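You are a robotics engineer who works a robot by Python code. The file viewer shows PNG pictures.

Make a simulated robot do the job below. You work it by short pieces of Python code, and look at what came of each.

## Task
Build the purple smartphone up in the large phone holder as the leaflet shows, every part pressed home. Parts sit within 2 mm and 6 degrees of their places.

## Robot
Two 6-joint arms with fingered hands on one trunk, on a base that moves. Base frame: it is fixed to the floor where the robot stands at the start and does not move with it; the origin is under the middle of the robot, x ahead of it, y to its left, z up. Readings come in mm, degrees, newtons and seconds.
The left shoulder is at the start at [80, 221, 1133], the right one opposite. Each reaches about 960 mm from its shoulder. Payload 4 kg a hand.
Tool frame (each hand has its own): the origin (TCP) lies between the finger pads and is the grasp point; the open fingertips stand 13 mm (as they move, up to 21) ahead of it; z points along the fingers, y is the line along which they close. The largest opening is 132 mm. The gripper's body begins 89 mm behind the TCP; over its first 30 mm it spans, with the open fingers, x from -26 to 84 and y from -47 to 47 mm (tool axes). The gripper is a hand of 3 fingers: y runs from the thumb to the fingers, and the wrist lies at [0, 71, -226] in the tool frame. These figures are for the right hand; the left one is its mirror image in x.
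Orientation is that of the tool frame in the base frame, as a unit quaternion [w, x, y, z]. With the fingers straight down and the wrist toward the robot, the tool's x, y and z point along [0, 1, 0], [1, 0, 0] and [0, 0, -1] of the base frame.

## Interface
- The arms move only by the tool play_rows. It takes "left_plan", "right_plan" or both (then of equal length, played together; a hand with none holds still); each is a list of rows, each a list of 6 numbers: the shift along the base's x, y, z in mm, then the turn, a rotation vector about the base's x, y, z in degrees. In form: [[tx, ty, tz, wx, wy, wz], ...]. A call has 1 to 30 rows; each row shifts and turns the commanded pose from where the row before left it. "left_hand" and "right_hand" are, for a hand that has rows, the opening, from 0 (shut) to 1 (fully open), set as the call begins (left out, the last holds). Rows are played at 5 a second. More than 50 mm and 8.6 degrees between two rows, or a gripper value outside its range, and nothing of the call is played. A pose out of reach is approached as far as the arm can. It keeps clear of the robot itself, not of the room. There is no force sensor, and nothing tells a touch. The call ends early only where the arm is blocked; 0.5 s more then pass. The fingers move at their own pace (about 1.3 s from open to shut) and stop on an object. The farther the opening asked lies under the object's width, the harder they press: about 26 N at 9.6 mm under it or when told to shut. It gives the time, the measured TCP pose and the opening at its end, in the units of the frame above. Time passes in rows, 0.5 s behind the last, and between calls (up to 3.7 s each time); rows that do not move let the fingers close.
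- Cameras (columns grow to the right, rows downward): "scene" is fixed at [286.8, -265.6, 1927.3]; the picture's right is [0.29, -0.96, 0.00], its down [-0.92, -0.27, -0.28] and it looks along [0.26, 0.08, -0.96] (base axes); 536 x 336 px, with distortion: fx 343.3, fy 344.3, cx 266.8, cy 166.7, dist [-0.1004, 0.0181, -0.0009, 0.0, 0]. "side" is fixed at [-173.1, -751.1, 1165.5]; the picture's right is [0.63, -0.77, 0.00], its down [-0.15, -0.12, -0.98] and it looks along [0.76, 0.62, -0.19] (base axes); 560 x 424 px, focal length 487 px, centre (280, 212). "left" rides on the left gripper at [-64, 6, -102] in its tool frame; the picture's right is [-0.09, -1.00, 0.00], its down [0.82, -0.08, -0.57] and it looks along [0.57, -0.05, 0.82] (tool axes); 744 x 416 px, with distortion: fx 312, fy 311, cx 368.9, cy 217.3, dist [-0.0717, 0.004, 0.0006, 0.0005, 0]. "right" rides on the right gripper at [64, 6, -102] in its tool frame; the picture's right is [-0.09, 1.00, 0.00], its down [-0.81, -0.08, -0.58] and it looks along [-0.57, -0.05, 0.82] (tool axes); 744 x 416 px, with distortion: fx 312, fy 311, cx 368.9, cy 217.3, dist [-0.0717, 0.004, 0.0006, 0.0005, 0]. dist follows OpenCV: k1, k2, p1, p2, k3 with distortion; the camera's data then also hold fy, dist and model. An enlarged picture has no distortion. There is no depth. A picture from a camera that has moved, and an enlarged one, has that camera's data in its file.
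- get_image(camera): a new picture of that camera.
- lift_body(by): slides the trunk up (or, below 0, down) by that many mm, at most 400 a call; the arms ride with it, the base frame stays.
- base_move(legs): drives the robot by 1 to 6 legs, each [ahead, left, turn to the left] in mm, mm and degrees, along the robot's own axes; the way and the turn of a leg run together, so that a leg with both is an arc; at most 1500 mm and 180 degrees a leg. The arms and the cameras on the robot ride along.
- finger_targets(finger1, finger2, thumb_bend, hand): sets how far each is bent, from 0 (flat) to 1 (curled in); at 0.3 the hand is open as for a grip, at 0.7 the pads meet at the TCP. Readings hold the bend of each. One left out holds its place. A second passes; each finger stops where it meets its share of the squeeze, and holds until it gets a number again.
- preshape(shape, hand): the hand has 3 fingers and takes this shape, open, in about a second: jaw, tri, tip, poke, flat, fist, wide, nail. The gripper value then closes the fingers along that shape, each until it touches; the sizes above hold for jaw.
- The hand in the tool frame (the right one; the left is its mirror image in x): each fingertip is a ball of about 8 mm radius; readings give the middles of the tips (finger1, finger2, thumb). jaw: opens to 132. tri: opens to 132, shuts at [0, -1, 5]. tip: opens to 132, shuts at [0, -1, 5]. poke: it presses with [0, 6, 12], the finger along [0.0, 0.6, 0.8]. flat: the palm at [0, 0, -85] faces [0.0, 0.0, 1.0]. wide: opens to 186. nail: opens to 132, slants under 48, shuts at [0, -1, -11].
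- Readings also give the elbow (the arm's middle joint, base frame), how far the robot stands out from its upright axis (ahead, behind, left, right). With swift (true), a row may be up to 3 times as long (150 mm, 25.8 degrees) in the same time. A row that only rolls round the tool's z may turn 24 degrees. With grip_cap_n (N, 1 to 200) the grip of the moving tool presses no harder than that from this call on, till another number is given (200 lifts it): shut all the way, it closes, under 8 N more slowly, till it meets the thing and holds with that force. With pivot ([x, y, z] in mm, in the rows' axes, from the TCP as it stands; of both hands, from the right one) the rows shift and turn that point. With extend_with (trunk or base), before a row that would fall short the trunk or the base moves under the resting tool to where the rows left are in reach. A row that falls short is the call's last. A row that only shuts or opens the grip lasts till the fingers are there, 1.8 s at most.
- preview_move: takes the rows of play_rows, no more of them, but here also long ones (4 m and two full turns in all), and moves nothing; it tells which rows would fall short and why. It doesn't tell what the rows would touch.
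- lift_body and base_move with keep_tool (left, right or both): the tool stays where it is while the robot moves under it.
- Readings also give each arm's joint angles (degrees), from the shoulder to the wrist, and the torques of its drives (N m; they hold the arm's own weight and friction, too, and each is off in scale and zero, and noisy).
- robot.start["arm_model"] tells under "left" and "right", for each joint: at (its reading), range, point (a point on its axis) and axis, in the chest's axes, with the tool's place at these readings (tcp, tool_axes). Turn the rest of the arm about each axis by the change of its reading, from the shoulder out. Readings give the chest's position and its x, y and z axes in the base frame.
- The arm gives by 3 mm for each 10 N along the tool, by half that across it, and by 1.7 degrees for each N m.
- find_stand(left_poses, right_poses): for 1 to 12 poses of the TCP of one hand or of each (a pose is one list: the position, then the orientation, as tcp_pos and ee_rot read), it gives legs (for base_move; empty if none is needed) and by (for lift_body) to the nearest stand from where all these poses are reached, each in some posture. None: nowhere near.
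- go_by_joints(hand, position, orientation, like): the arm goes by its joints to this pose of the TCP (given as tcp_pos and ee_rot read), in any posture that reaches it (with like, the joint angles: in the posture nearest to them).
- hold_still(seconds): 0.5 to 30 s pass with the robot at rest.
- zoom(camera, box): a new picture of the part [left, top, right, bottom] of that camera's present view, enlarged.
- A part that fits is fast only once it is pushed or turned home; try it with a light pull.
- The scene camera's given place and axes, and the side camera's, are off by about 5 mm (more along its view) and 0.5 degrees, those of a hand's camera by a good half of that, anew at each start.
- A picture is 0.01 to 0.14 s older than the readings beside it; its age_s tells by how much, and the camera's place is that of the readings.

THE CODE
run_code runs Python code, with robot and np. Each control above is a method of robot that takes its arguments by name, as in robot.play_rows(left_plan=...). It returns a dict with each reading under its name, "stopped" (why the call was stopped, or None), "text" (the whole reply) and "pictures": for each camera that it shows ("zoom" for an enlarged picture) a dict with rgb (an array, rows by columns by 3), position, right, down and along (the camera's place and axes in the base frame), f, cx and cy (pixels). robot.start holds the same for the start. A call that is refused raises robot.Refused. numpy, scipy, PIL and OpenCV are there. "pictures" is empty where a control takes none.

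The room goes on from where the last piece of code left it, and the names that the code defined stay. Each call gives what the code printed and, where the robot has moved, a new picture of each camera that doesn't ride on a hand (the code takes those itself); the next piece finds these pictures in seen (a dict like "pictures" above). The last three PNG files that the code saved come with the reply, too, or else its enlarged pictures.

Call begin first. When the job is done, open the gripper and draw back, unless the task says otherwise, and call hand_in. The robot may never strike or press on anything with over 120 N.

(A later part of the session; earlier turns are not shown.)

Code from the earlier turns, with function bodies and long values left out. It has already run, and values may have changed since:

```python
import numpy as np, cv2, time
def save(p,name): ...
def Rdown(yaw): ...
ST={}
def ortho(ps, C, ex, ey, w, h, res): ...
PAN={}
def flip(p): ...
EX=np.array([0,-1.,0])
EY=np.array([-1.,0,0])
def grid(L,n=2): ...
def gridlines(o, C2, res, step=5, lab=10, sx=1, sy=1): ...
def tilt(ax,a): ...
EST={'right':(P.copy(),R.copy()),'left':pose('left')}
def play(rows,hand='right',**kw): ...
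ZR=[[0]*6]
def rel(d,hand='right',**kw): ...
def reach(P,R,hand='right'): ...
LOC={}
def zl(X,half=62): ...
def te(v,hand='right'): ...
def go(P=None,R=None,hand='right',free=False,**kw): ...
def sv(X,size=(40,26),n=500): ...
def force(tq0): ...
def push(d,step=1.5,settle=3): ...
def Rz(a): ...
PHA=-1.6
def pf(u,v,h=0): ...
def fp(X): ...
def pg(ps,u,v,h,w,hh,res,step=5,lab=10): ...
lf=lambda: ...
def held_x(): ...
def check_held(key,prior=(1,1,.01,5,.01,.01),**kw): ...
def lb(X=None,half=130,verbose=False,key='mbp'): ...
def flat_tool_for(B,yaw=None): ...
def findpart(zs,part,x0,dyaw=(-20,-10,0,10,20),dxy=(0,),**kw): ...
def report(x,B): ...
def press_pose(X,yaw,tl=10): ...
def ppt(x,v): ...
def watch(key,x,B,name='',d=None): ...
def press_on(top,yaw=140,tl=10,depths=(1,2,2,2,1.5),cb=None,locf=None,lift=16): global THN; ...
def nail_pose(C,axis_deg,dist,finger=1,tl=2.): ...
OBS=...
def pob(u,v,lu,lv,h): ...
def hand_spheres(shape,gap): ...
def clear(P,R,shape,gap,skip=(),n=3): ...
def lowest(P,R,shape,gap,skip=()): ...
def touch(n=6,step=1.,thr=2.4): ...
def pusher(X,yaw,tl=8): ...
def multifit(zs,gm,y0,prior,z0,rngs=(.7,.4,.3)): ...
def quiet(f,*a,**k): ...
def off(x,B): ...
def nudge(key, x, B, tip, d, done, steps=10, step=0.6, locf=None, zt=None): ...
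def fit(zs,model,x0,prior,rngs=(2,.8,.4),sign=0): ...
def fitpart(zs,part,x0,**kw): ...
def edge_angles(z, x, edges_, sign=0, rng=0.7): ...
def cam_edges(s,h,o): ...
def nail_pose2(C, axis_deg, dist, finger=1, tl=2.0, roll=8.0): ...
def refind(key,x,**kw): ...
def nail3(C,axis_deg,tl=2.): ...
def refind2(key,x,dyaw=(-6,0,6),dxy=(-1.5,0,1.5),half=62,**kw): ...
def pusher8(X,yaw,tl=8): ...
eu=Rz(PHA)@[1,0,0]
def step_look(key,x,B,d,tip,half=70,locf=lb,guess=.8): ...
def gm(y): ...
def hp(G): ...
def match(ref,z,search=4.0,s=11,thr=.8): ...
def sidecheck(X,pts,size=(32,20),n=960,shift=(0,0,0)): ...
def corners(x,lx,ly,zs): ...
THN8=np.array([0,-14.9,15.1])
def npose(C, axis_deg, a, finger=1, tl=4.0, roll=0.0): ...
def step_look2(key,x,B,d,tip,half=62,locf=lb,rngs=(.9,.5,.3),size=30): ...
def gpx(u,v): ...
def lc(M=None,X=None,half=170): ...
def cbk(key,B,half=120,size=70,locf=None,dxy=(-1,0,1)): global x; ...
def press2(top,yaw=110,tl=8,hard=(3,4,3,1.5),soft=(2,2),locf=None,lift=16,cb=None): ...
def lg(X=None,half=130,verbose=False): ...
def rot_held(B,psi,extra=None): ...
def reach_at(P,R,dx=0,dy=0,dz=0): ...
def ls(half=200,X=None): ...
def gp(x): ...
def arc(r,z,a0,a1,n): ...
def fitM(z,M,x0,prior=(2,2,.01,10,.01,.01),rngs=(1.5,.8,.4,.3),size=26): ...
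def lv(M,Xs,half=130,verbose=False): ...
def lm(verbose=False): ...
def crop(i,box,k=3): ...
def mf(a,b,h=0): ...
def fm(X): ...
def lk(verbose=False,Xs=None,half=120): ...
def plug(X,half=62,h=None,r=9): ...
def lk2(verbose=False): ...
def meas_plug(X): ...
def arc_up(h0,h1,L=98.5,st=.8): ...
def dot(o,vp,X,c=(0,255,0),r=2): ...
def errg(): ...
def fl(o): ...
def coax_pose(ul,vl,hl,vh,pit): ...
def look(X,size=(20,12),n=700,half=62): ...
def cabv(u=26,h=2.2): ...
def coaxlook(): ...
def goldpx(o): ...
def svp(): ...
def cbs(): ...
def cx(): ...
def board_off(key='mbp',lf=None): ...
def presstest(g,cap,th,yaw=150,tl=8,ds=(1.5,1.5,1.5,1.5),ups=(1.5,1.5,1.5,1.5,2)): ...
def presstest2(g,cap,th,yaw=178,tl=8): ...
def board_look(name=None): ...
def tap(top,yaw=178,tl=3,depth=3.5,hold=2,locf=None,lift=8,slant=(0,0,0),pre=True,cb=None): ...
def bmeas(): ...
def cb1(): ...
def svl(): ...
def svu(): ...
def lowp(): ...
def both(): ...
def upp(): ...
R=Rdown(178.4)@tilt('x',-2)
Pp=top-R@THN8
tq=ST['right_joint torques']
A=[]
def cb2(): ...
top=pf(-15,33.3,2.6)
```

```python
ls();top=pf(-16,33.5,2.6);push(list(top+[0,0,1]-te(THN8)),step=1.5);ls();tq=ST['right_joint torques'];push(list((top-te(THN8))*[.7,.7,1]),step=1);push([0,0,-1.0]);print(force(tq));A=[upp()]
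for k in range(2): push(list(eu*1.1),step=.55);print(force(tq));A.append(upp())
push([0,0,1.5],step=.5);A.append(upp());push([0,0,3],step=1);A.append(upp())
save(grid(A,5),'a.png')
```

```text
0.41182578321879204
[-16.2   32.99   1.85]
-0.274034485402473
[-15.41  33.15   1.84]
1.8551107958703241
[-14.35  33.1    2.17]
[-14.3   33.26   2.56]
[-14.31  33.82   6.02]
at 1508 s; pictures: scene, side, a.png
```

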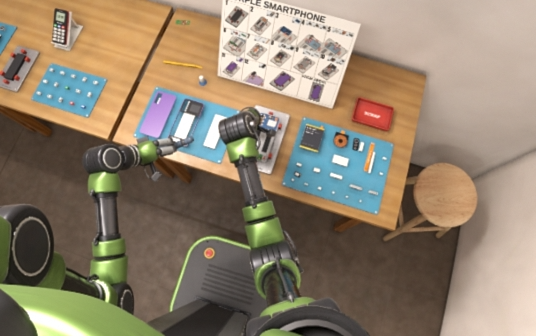

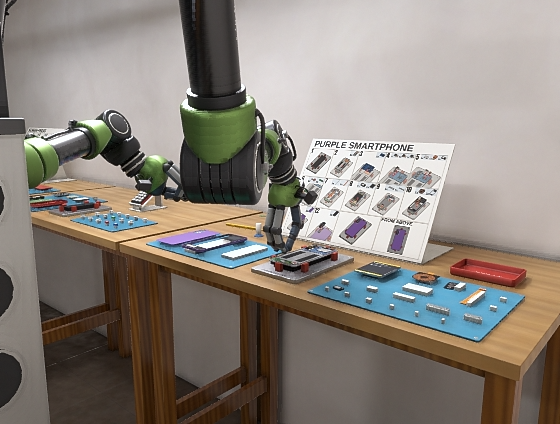

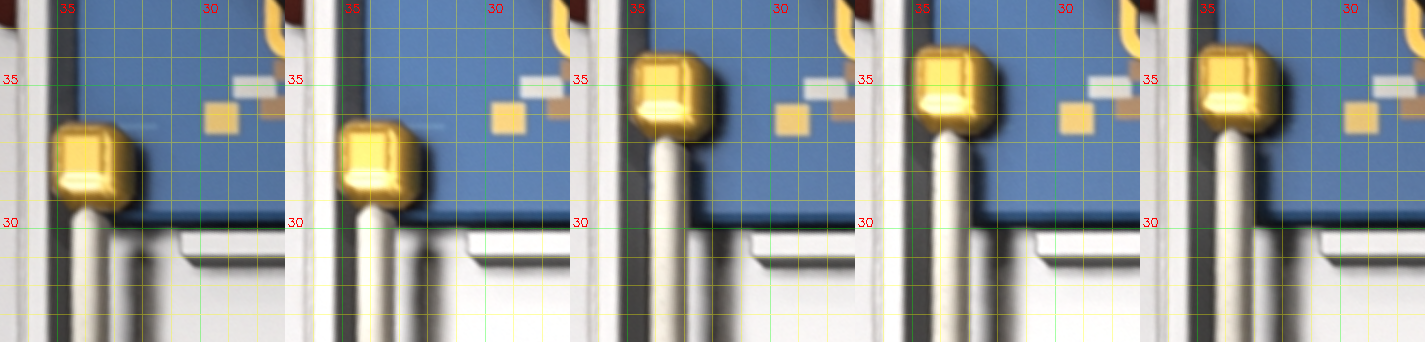

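```python
A=[]
def lowp():
    keep=EST['right'];ls();z=zl(pf(-62,33,1.6),62);o=pg([z],-62,32,1.6,12,12,.04,1,5);t=fp(te(THN8));EST['right']=keep;print(t);return o
def cb2(): A.append(lowp())
top=pf(34.2,33.3,2.2);R=Rdown(178.4)@tilt('x',-2);Pp=top-R@THN8
rel([0,0,5],step=5);go(Pp+[0,0,9],R,step=10);ls();A.append(lowp())
tap(top,178.4,2,3.0,hold=2,pre=False,lift=0,slant=-eu*.2,cb=cb2);A.append(lowp())
play(ZR*5);A.append(lowp())
save(grid(A,4),'a.png')
```

```text
[34.23 32.79 11.06]
[34.17 33.15  1.76]
tap F 4.9
[33.27 33.37  4.58]
[33.36 33.51  5.35]
at 1516 s; pictures: scene, side, a.png
```

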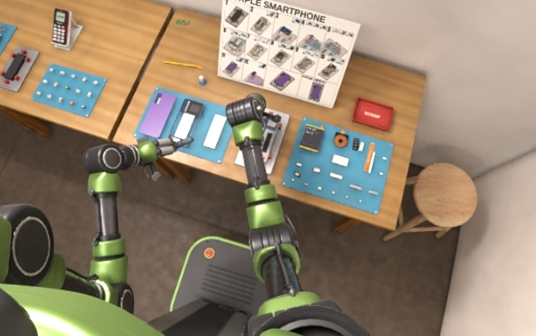

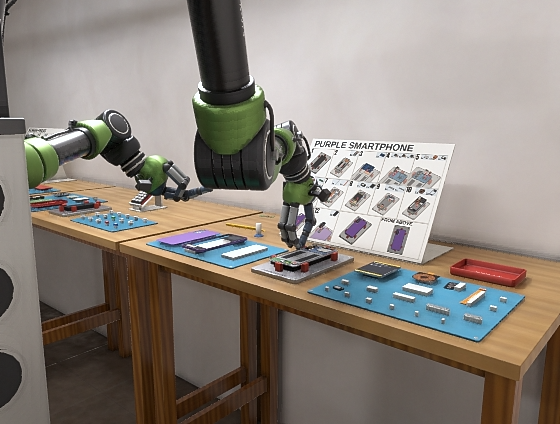

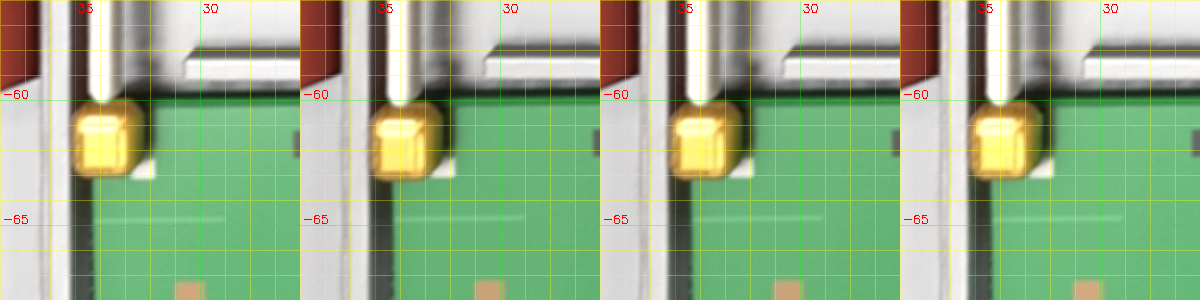

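```python
save(np.hstack([crop(9,(190,560,330,700),5),crop(9,(300,360,440,500),5)]),'a.png')
save(np.hstack([crop(7,(180,560,320,700),5),crop(7,(290,330,430,470),5)]),'b.png')
save(np.hstack([PAN[8],PAN[9]]),'c.png')
```

```text
at 1516 s; pictures: a.png, b.png, c.png
```

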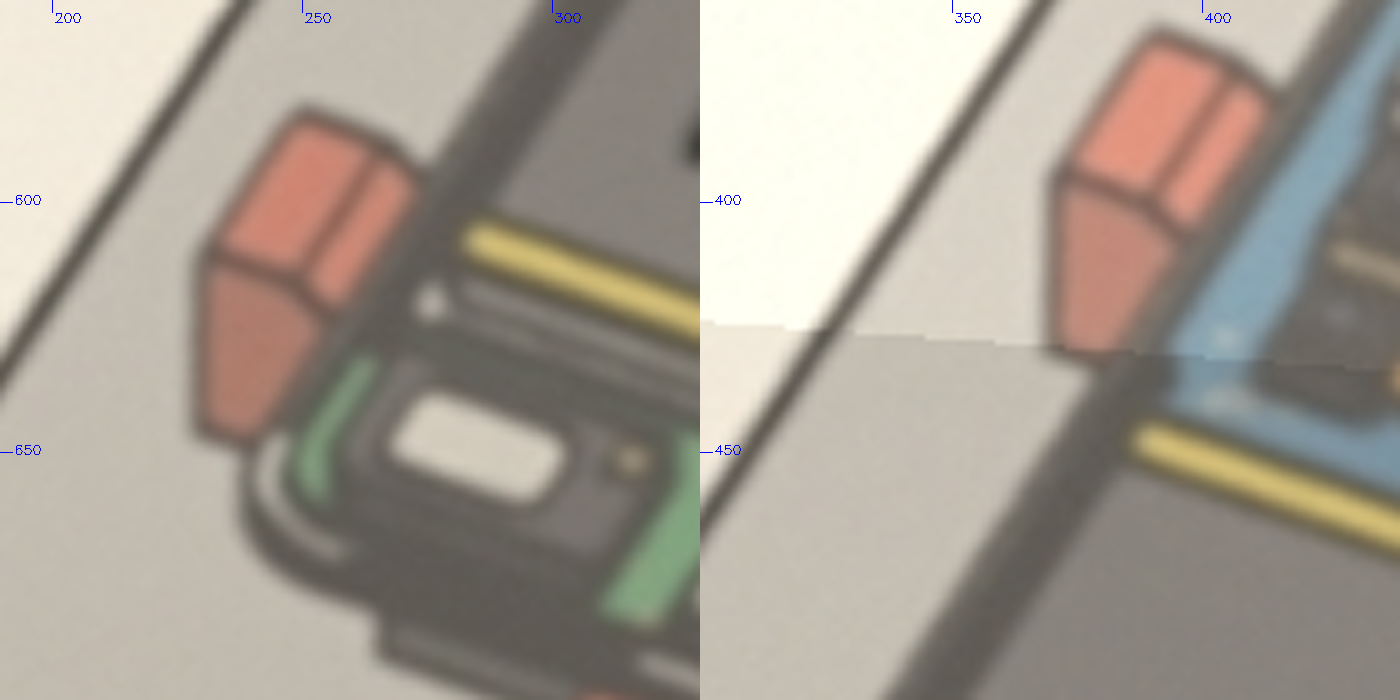

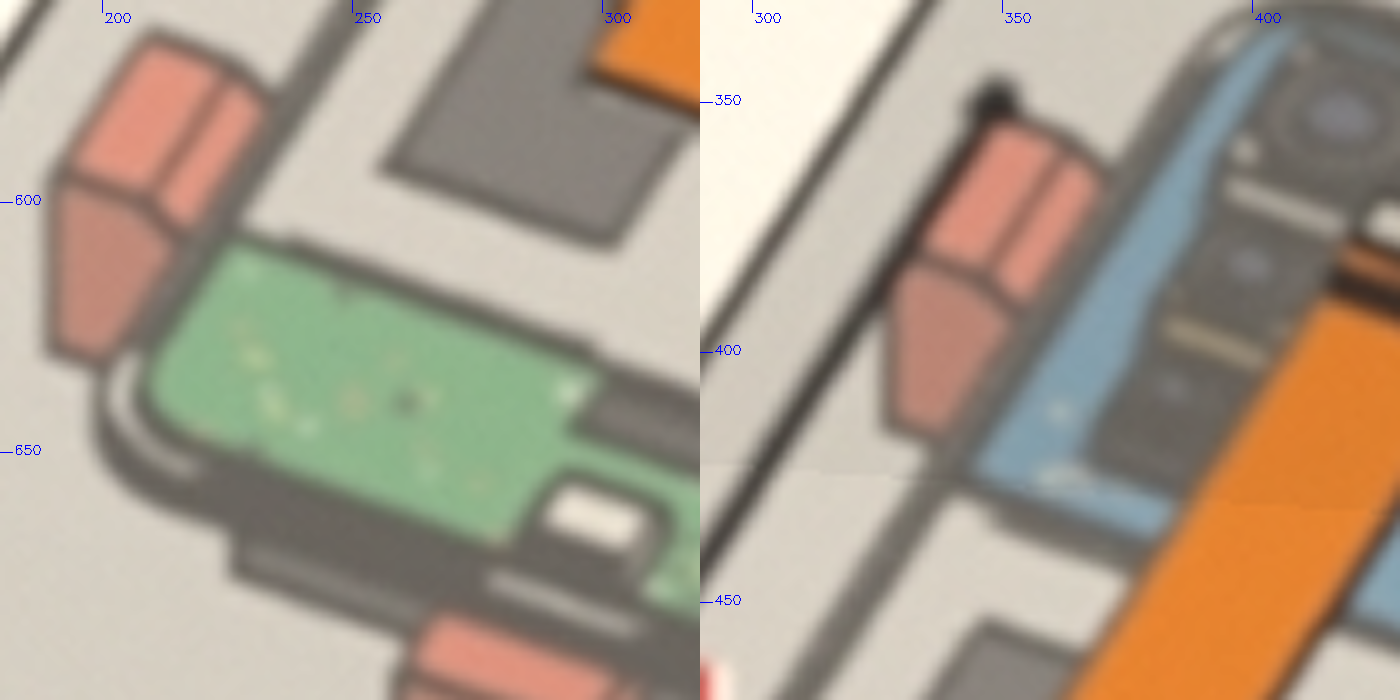

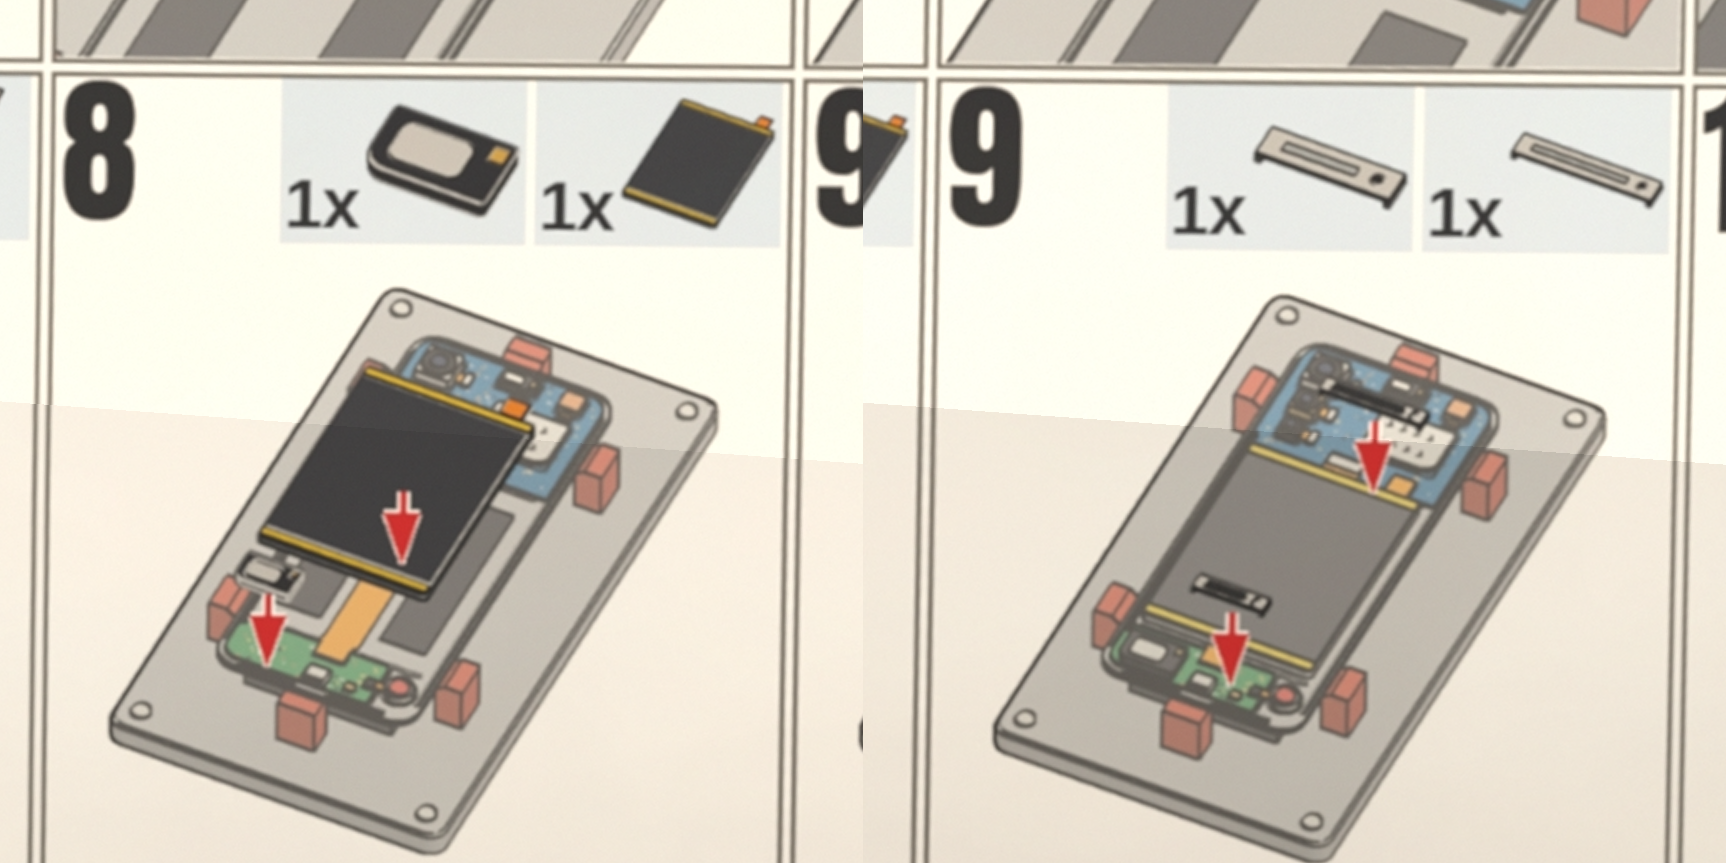

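```python
def pcrop(i,cx,cy,r=22,k=12):
    M=np.array([[1/k,0,cx-r],[0,1/k,cy-r]]);return cv2.warpAffine(PAN[i],M,(2*r*k,2*r*k),flags=cv2.INTER_CUBIC|cv2.WARP_INVERSE_MAP)
def palign(i,j,box,guess):
    a=cv2.resize(PAN[i][box[1]:box[3],box[0]:box[2]],None,fx=6,fy=6,interpolation=cv2.INTER_CUBIC);m=8
    b=cv2.resize(PAN[j][box[1]+guess[1]-m:box[3]+guess[1]+m,box[0]+guess[0]-m:box[2]+guess[0]+m],None,fx=6,fy=6,interpolation=cv2.INTER_CUBIC)
    r=cv2.matchTemplate(b,a,cv2.TM_CCOEFF_NORMED);_,s,_,l=cv2.minMaxLoc(r);d=np.array(guess)+np.array(l)/6-m;print(d,s);return d
d8=palign(7,8,(185,600,240,660),(19,10));d9=palign(7,9,(322,385,375,418),(43,15))
a=pcrop(7,226,615);b=pcrop(8,226+d8[0],615+d8[1]);c=pcrop(7,226,541)
e=pcrop(7,348,421);f=pcrop(9,348+d9[0],421+d9[1]);g=pcrop(7,348,350)
def df(a,b): return np.clip(128+1.3*(b.astype(int)-a),0,255).astype(np.uint8)
L=[a,b,df(a,b),c,e,f,df(e,f),g]
for o in L:
    cv2.line(o,(264,0),(264,527),(255,0,0),1);cv2.line(o,(0,264),(527,264),(255,0,0),1)
save(cv2.resize(grid(L,4),None,fx=.75,fy=.75,interpolation=cv2.INTER_AREA),'a.png')
```

```text
[17.5  9. ] 0.8965239524841309
[43.83 14.67] 0.8151431083679199
at 1516 s; pictures: a.png
```

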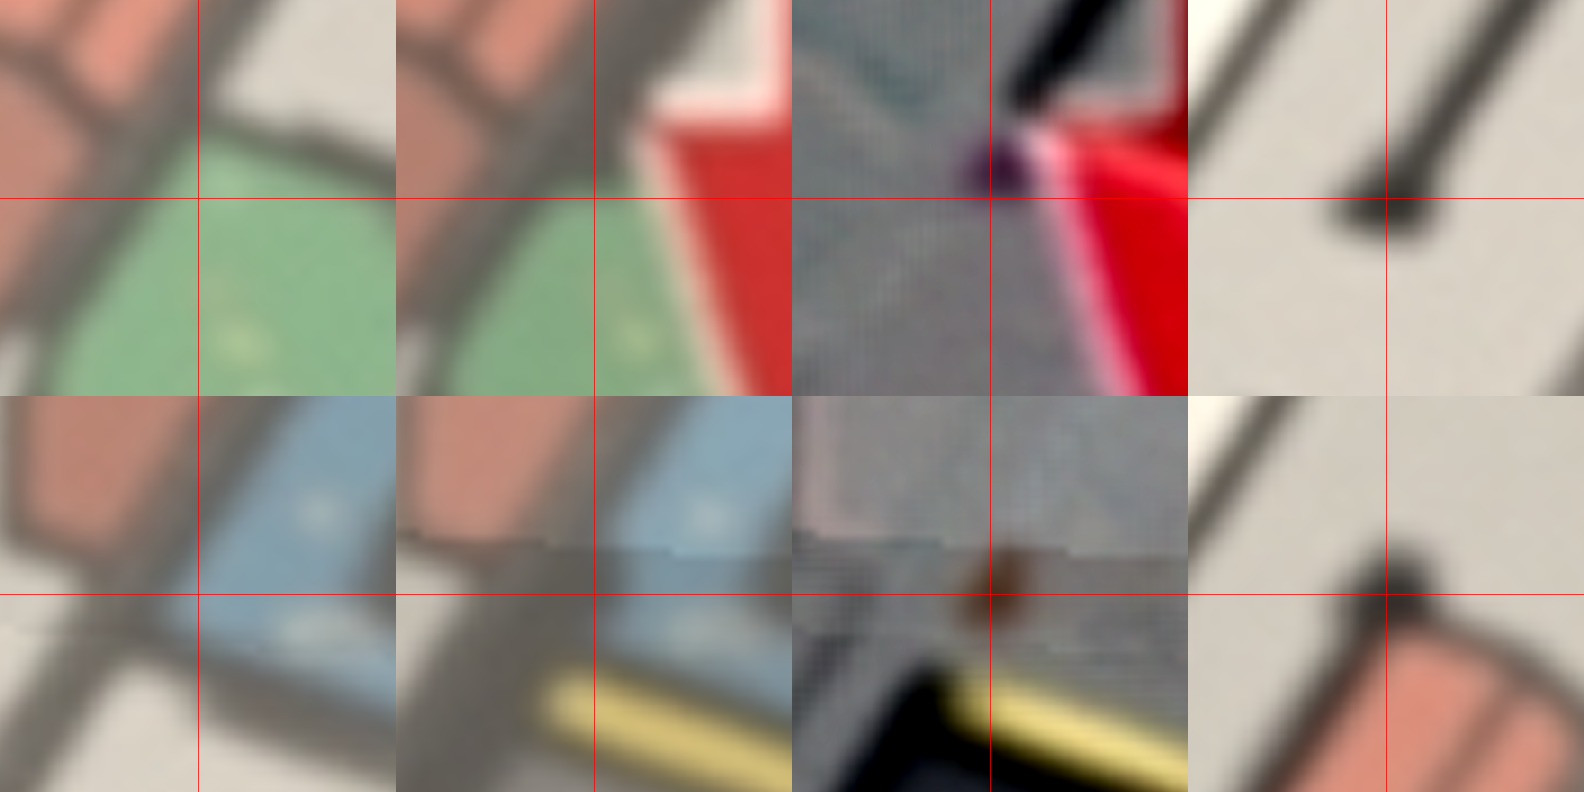

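```python
A=[];top=pf(34.2,33.3,2.2);ls();push(list(top+[0,0,1]-te(THN8)),step=1.5);ls();tq=ST['right_joint torques'];push(list((top-te(THN8))*[.7,.7,1]),step=1);push([0,0,-2.0]);print(force(tq));A.append(lowp())
for k in range(3): push(list(-eu*.5),step=.5);print(force(tq));A.append(lowp())
save(grid(A,4),'a.png')
```

```text
5.226221362556945
[34.85 33.3   2.28]
3.0659350061106916
[34.48 33.2   1.48]
4.99672215064765
[34.05 33.24  1.96]
4.231653840999966
[33.58 33.17  1.76]
at 1522 s; pictures: scene, side, a.png
```

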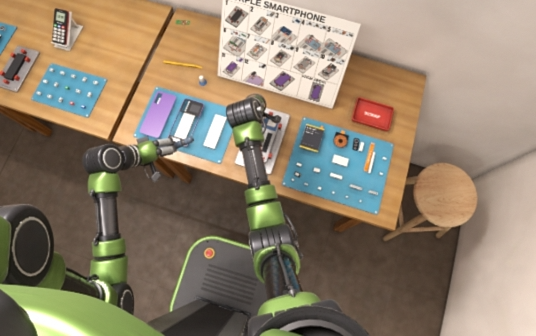

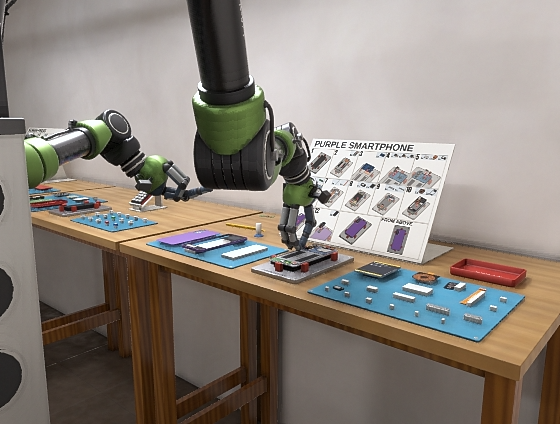

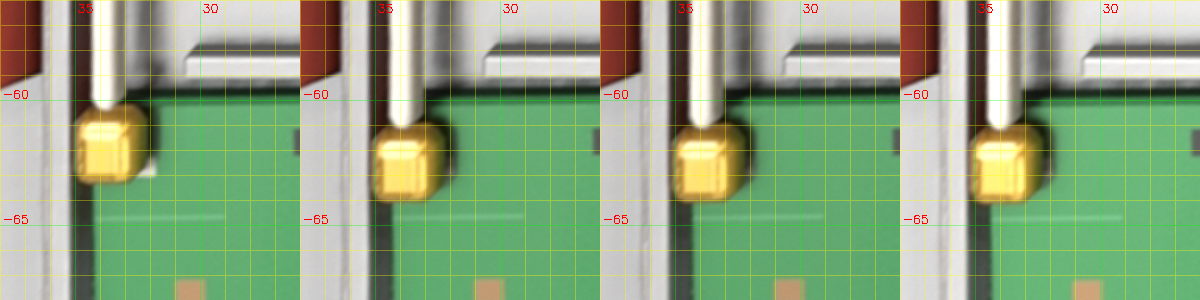

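```python
A=[];push(list(-eu*.2+[0,0,-1.5]),step=1,settle=2);print(force(tq));A.append(lowp())
push(list(eu*.5+[0,0,2.0]),step=.5,settle=2);print(force(tq));A.append(lowp())
push([0,0,1.5],step=.3,settle=2);print(force(tq));A.append(lowp())
push([0,0,3],step=1,settle=2);A.append(lowp());rel([0,0,8],step=4)
save(grid(A,4),'a.png')
```

```text
7.024566233940671
[33.91 29.32  1.91]
4.322073794867489
[33.58 33.28  1.92]
-0.09049676572995881
[32.72 33.23  1.58]
[32.74 32.69  5.18]
at 1528 s; pictures: scene, side, a.png
```

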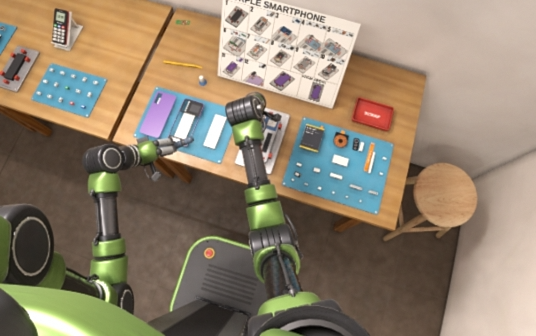

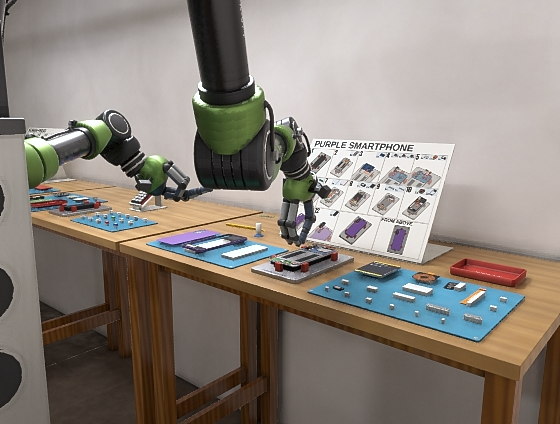

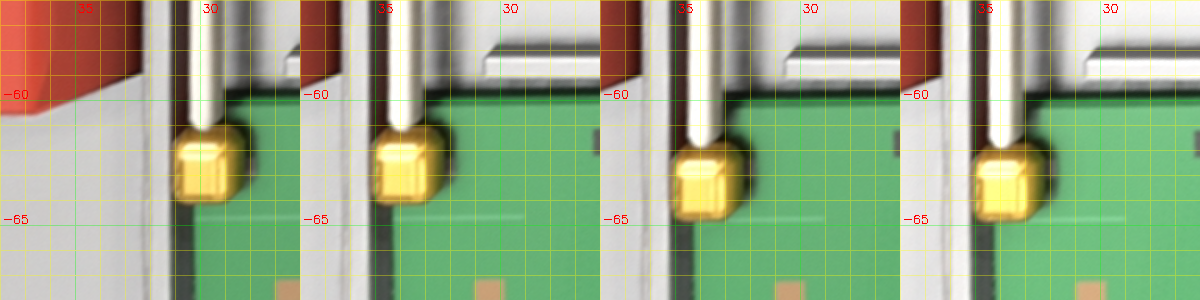

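```python
R=Rdown(178.4)@tilt('x',-3);top=pf(-69,30.0,1.35);Pp=top-R@THN8;print(clear(Pp,R,'jaw',10.5,n=5),clear(Pp+eu*4,R,'jaw',10.5,n=5),reach(Pp,R)[0])
go(Pp+[0,0,12],R,step=12);lg(verbose=True);go(Pp+[0,0,3],R,step=3);lg(verbose=True);print(fp(te(THN8)))
save(flip(LOC['p']),'a.png')
def svU(): return sv(pf(33.3,33.8,1.6),(8,5),320)
save(grid([svU(),sv(pf(-66,32,3),(16,10),320)]),'b.png')
save(pg([zl(pf(32.6,33,1.6),62)],32,32,1.6,10,12,.035,1,5),'c.png')
```

```text
[(0.4, 'gb', 'thn'), (0.6, 'wallL', 'thn'), (1.4, 'floor', 'thn'), (5.8, 'wallB', 'th'), (5.9, 'cl3', 'th')] [(0.4, 'gb', 'thn'), (0.6, 'wallL', 'thn'), (1.4, 'floor', 'thn'), (3.7, 'cl3', 'thn'), (6.5, 'cl6', 'f1n')] 30.50097031862734
loc n 45 [-1.07  0.37  0.06  0.01 -0.01 -0.02] res 0.019
loc n 38 [ 0.81  0.53 -0.22  0.01  0.   -0.02] res 0.02
[-68.28  30.45   4.07]
at 1532 s; pictures: scene, side, a.png, b.png, c.png
```

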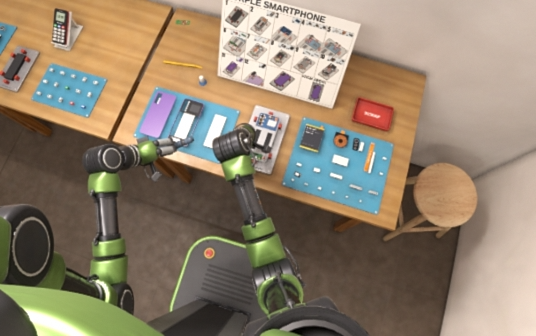

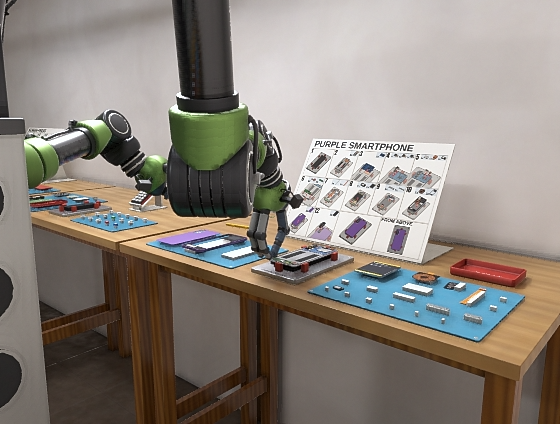

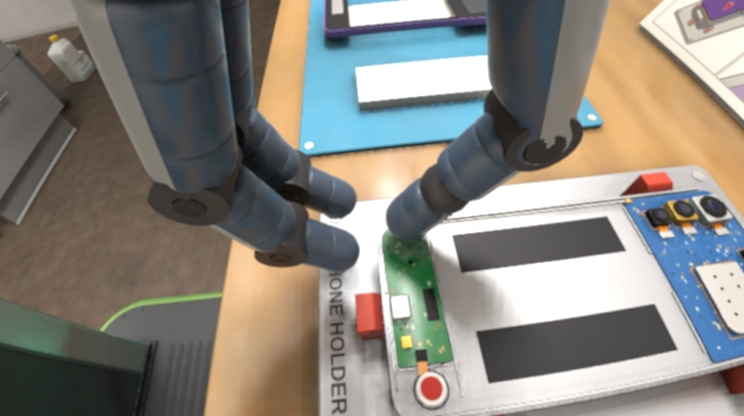

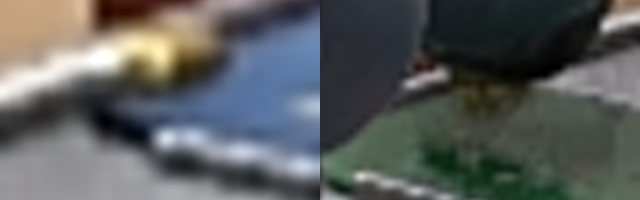

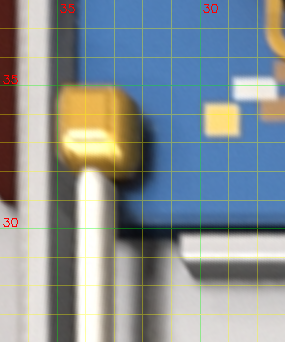

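```python
def tmatch(a,b,box):
    t=a[box[1]:box[3],box[0]:box[2]];r=cv2.matchTemplate(b,t,cv2.TM_CCOEFF_NORMED);_,s,_,l=cv2.minMaxLoc(r);return np.array(l)-box[:2],s
def thumbpic(): return robot.zoom(camera='right',box=[230,150,400,245])['pictures']['zoom']['rgb']
def plugu():
    o=ortho([zl(pf(32.6,33,1.6),62)],pf(32,32,1.6),Rz(PHA)@EX,Rz(PHA)@EY,10,12,.035);return o
push(list((top-te(THN8))),step=1);lg();print(fp(te(THN8)));T0=thumbpic();U0=plugu();A=[U0];tq=ST['right_joint torques']
save(T0,'b.png')
def probe():
    lg();U=plugu();A.append(U);dp,s1=tmatch(U0,U,(55,75,140,185));db,s2=tmatch(U0,U,(195,65,280,145));dt,s3=tmatch(T0,thumbpic(),(130,150,330,300))
    mv=-(dp-db)[1]*.035;print(fp(te(THN8)),'cable moved',round(mv,2),'thumb px',dt,np.round([s1,s2,s3],2),round(force(tq),1));return mv,dt
for k in range(5):
    push(list(eu*.5),step=.5,settle=2);mv,dt=probe()
    if abs(mv)>.15: break
save(grid(A,len(A)),'a.png')
```

```text
[-68.64  29.55   1.26]
[-68.61  29.58   1.81] cable moved 0.0 thumb px [ 7 -4] [1.   1.   0.99] 1.6
[-68.09  29.71   1.6 ] cable moved 0.0 thumb px [10 -4] [1.   1.   0.99] -2.2
[-67.74  30.14   1.67] cable moved 0.0 thumb px [ 3 -7] [1.   1.   0.97] 1.5
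[-67.37  29.81   1.48] cable moved 0.0 thumb px [ 1 -3] [0.99 1.   0.98] 0.3
[-66.38  29.67   1.75] cable moved -0.04 thumb px [ 9 -4] [0.99 0.99 0.99] -0.5
at 1538 s; pictures: scene, side, b.png, a.png
```

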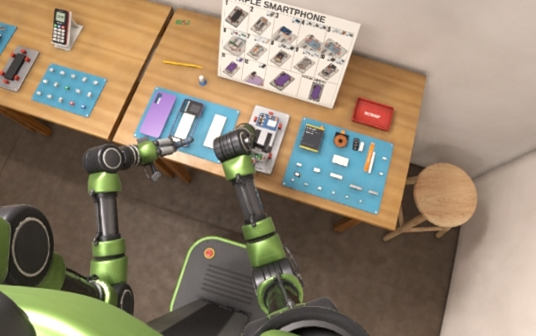

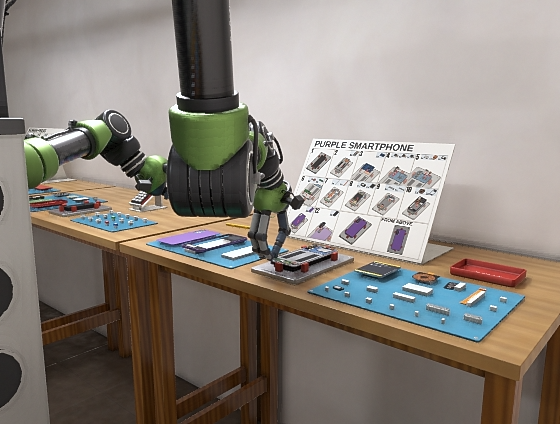

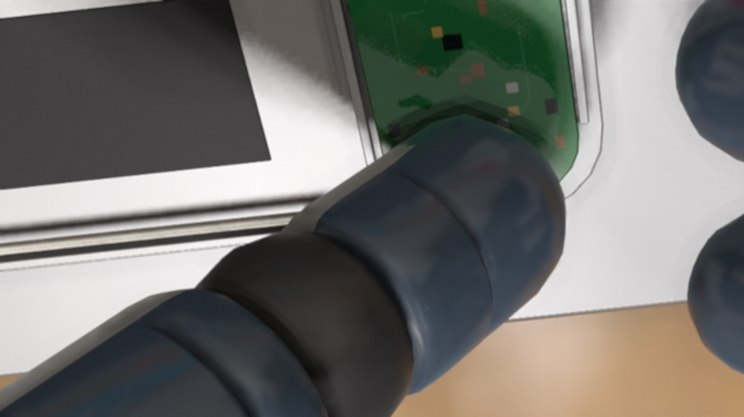

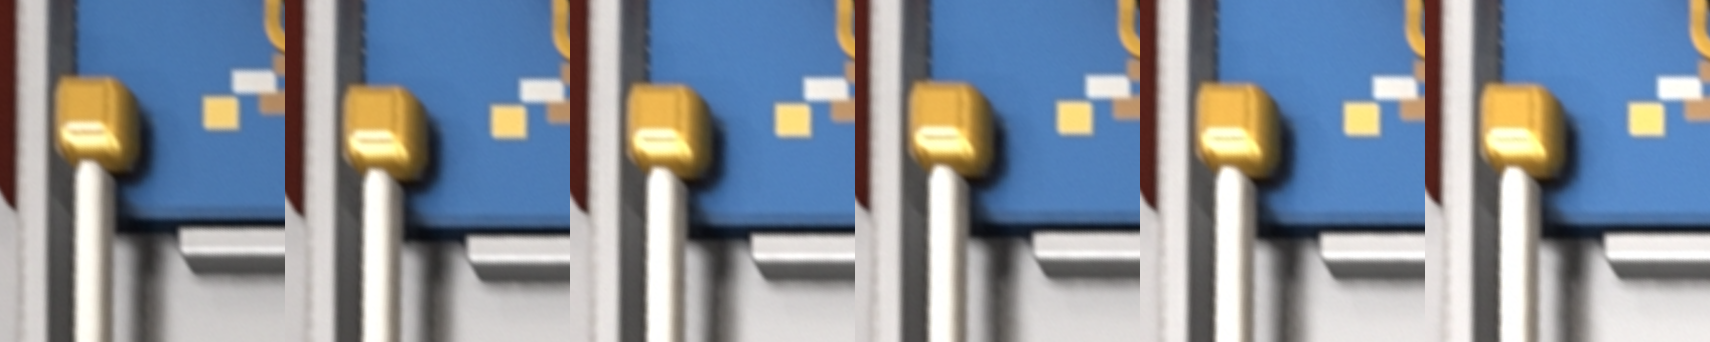

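```python
push(list(pf(-67.6,31.2,1.2)-te(THN8)),step=.7);lg();print(fp(te(THN8)));T0=thumbpic();A=[U0]
def probe():
    lg();U=plugu();A.append(U);dp,s1=tmatch(U0,U,(55,75,140,185));db,s2=tmatch(U0,U,(195,65,280,145));dt,s3=tmatch(T0,thumbpic(),(330,190,540,330))
    mv=-(dp-db)[1]*.035;print(fp(te(THN8)),'cable moved',round(mv,2),'thumb px',dt,np.round([s1,s2,s3],2),round(force(tq),1));return mv,dt
B=[]
for k in range(7):
    push(list(eu*.5),step=.5,settle=2);mv,dt=probe();B.append(sv(pf(-65,32,2.5),(12,8),300))
    if abs(mv)>.15 or dt[0]>8 or fp(te(THN8))[0]>-64.3: break
save(grid(A,len(A)),'a.png');save(grid(B,len(B)),'b.png')
```

```text
[-67.34  30.18   1.34]
[-67.43  30.92   1.77] cable moved 0.0 thumb px [ 3 -6] [1.   1.   0.98] 0.2
[-66.61  30.97   1.59] cable moved 0.0 thumb px [10 -6] [1.   1.   0.98] 0.2
at 1541 s; pictures: scene, side, a.png, b.png
```

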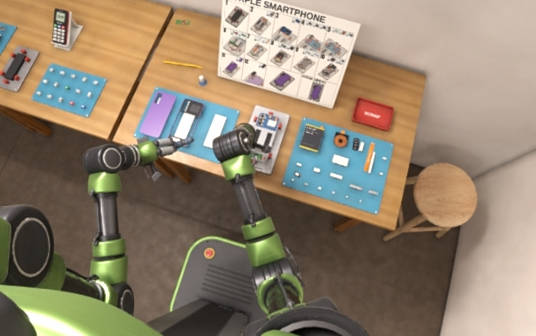

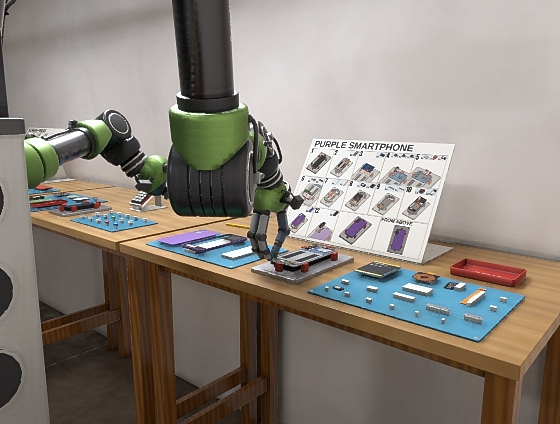

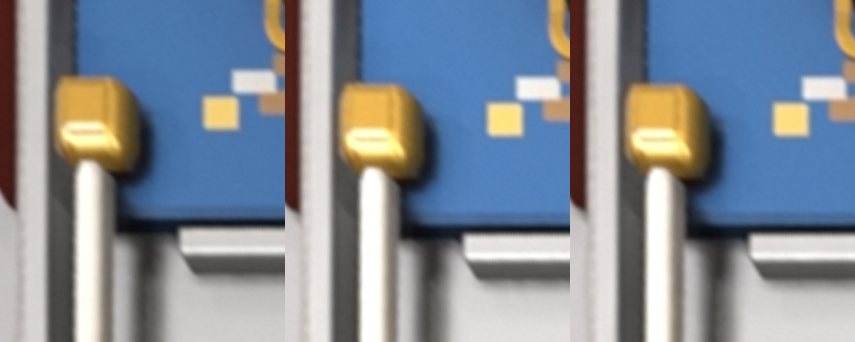

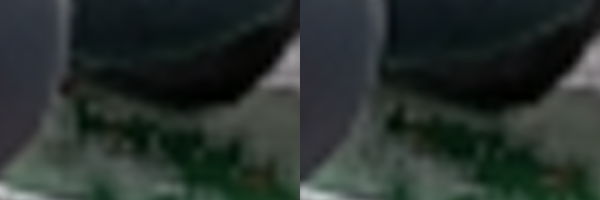

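```python
A=[U0];B=[]
for k in range(6):
    push(list(eu*.5),step=.5,settle=1);mv,dt=probe();B.append(sv(pf(-65,32,2.5),(12,8),300))
    if abs(mv)>.15 or dt[0]>19 or fp(te(THN8))[0]-dt[0]/11>-65.2: break
push(list(-eu*2.5+[0,0,1.2]),step=1.3,settle=1);mv,dt=probe()
save(grid(A,len(A)),'a.png');save(grid(B,len(B)),'b.png')
```

```text
[-66.72  30.96   1.64] cable moved 0.0 thumb px [ 9 -6] [1.   1.   0.98] -1.2
[-65.98  31.3    1.66] cable moved -0.07 thumb px [10 -4] [0.99 1.   0.97] -1.7
[-65.91  31.33   1.84] cable moved -0.07 thumb px [11 -5] [0.99 1.   0.97] -0.3
[-64.93  31.16   1.83] cable moved 0.88 thumb px [10 -6] [1.   1.   0.97] -0.6
[-66.52  31.06   2.28] cable moved 2.7 thumb px [-13  -3] [0.89 0.99 0.97] -1.2
at 1545 s; pictures: scene, side, a.png, b.png
```

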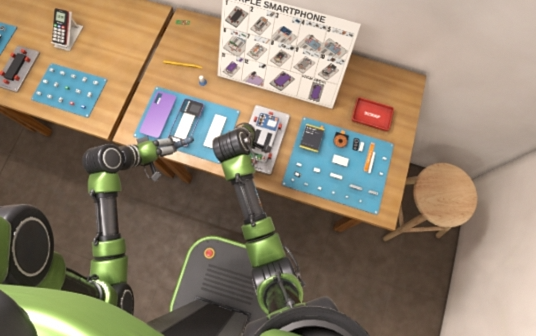

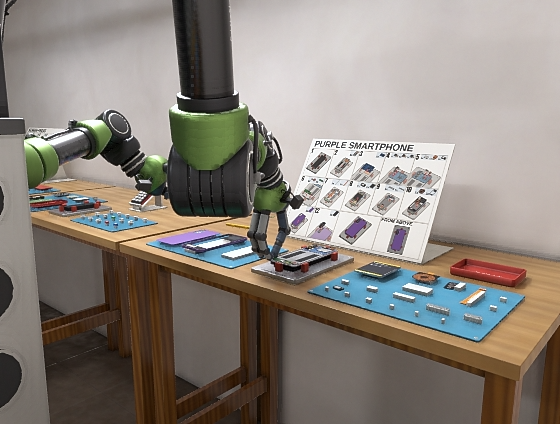

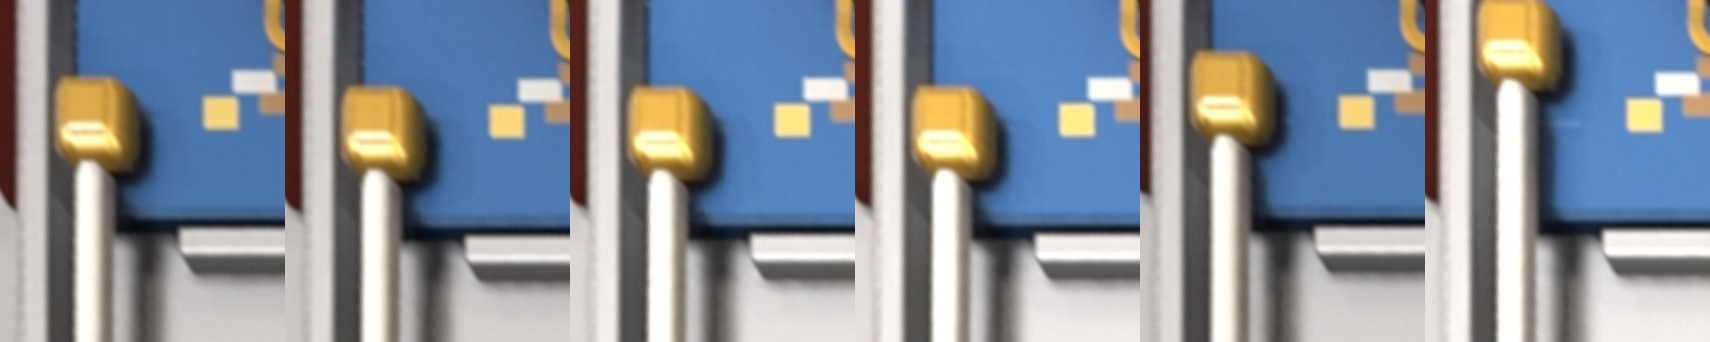

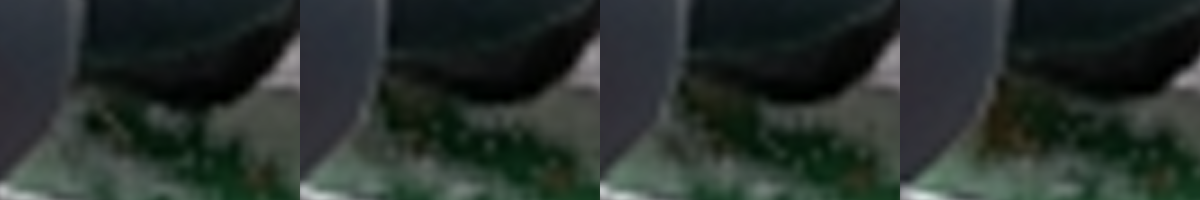

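```python
push([0,0,4],step=2,settle=0);rel([0,0,8],step=4)
top=pf(35.6,33.3,2.2);R=Rdown(178.4)@tilt('x',-2);Pp=top-R@THN8
go(Pp+[0,0,9],R,step=12);ls();go(Pp+[0,0,2],R,step=3);ls()
def lowu():
    keep=EST['right'];ls();z=zl(pf(-62,33,1.6),62);o=ortho([z],pf(-62,32,1.6),Rz(PHA)@EX,Rz(PHA)@EY,12,12,.04);t=fp(te(THN8));EST['right']=keep
    q=o.astype(int);m=(q[...,0]>q[...,1])&(q[...,0]-q[...,2]>50)&(q[...,1]>q[...,0]*.6);m[270:]=0;m[:,:50]=0;n,lab,st,ce=cv2.connectedComponentsWithStats(m.astype(np.uint8));i=1+st[1:,4].argmax()
    u=-62-(st[i,1]+st[i,3]/2-150)*.04;v=32-(st[i,0]+st[i,2]/2-150)*.04;A.append(gridlines(o,(32,-62),.04,1,5,-1,-1));print('nail',t,'plug',round(u,2),round(v,2),'F',round(force(tq),1));return u
A=[];tq=ST['right_joint torques'];u=lowu()
push(list((top-te(THN8))*[.7,.7,1]),step=1);push([0,0,-1.3]);u=lowu()
for k in range(8):
    if u<-63.55: break
    push(list(-eu*min(1.0,max(.4,(u+63.8)*.6))),step=.5,settle=2);u=lowu()
save(grid(A,len(A)),'a.png')
```

```text
nail [35.49 33.57  4.42] plug -60.32 33.58 F 0.0
nail [35.68 33.47  2.05] plug -60.42 33.64 F 1.2
nail [34.36 33.38  1.95] plug -61.74 33.58 F 1.8
nail [33.38 33.33  1.87] plug -61.86 33.52 F 2.9
nail [32.64 33.23  1.7 ] plug -63.5 33.52 F 3.7
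nail [32.6  33.27  2.11] plug -63.42 33.56 F 3.6
nail [31.55 33.18  1.92] plug -63.5 33.56 F 3.2
nail [31.47 33.11  1.77] plug -64.72 33.42 F 2.0
at 1558 s; pictures: scene, side
```

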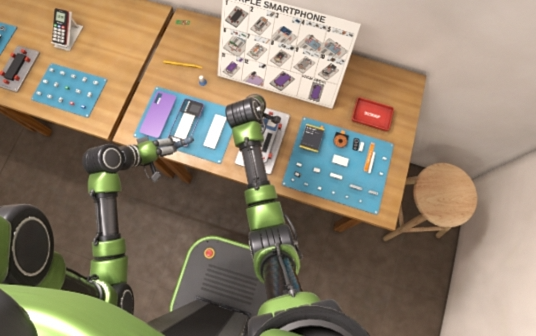

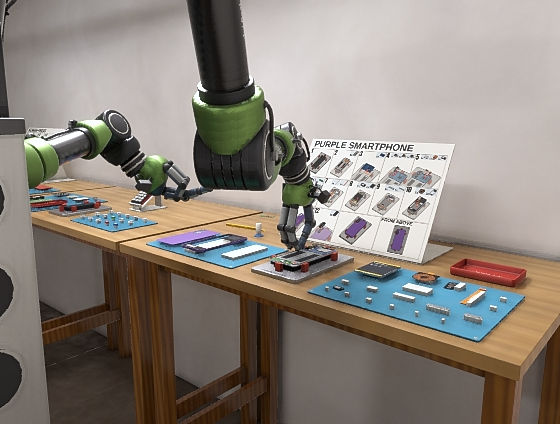

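```python
A=[]
for k in range(4):
    push(list(eu*.5),step=.5,settle=2);u=lowu()
    if u>-64.2: break
for k in range(3): push(list(-eu*.3+[0,0,-1.6]),step=.8,settle=2);u=lowu()
for d in (1.6,1.6,1.2,1.,1.,2): push(list(eu*(.3 if d==1.6 else 0)+[0,0,d]),step=.4,settle=2);u=lowu()
save(grid(A[-4:],4),'a.png')
```

```text
nail [31.53 33.12  1.78] plug -64.74 33.44 F 1.9
nail [31.54 33.12  1.77] plug -64.7 33.5 F 1.1
nail [32.14 33.53  1.76] plug -64.3 33.64 F 1.2
nail [33.18 33.32  1.89] plug -63.62 33.66 F 1.0
nail [33.22 33.33  1.22] plug -63.08 34.0 F 2.5
nail [33.13 33.46  1.95] plug -62.98 33.8 F 7.4
nail [33.56 33.49  1.68] plug -63.0 33.78 F 8.4
nail [33.3  33.54  1.64] plug -62.94 33.84 F 7.5
nail [33.4  33.5   1.92] plug -62.88 33.94 F 4.4
nail [33.14 33.6   2.59] plug -61.88 33.68 F 2.5
nail [33.12 33.64  2.28] plug -61.84 33.64 F 1.7
nail [33.5  32.96  2.38] plug -61.94 33.38 F -0.8
nail [33.63 33.58  5.04] plug -62.1 33.4 F -0.7
at 1573 s; pictures: scene, side, a.png
```

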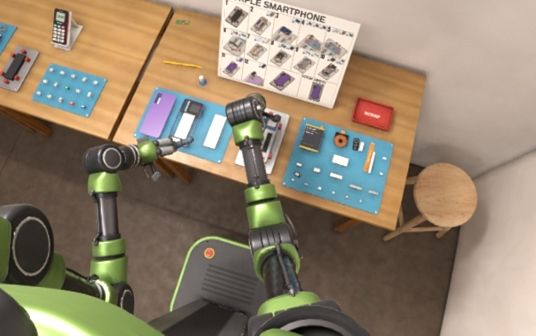

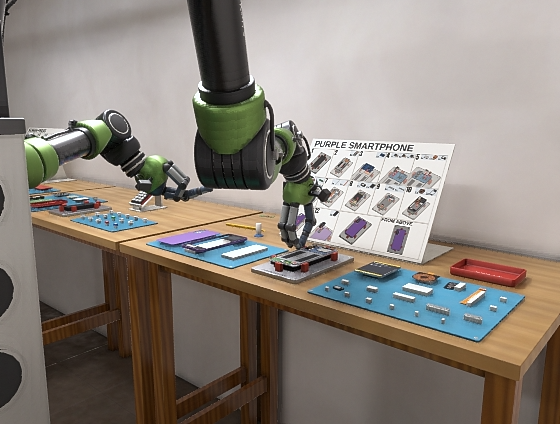

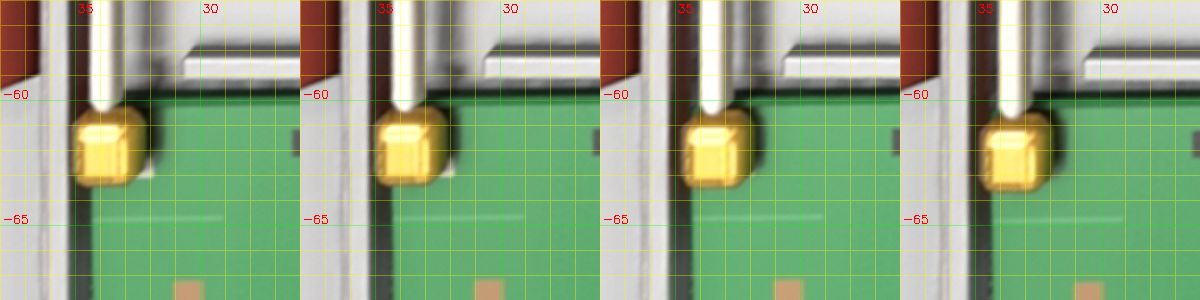

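```python
rel([0,0,10],step=5)
R=Rdown(178.4)@tilt('x',-3);top=pf(38,-14.5,1.8);Pp=top-R@THN8;print(clear(Pp,R,'jaw',10.5,n=5),clear(Pp+eu*3,R,'jaw',10.5,n=5),reach(Pp,R)[0]);o=OBS['shield'];print(fp([o[0],o[1],o[5]]),o[2:5])
go(Pp+[0,0,12],R,step=12);lb();go(Pp+[0,0,3],R,step=3);lb();push(list(top-te(THN8)),step=1);lb();print(fp(te(THN8)))
def shp(): return ortho([zl(pf(48,-28,1),62)],pf(44,-28,1),Rz(PHA)@EX,Rz(PHA)@EY,12,14,.035)
S0=shp();T0=thumbpic();save(S0,'a.png');save(flip(LOC['p']),'b.png')
```

```text
[(0.9, 'board', 'thn'), (1.9, 'floor', 'thn'), (2.9, 'shield', 'th'), (4.6, 'wallR', 'f1n'), (18.3, 'cl2', 'th')] [(0.9, 'board', 'thn'), (1.1, 'shield', 'thn'), (1.9, 'floor', 'thn'), (4.6, 'wallR', 'f1n'), (17.2, 'cl2', 'th')] 19.622648027645084
[ 53.1  -14.65   2.65] (20, 27, np.float64(-4.725115729208686))
[ 37.29 -13.96   1.38]
at 1579 s; pictures: scene, side, a.png, b.png
```

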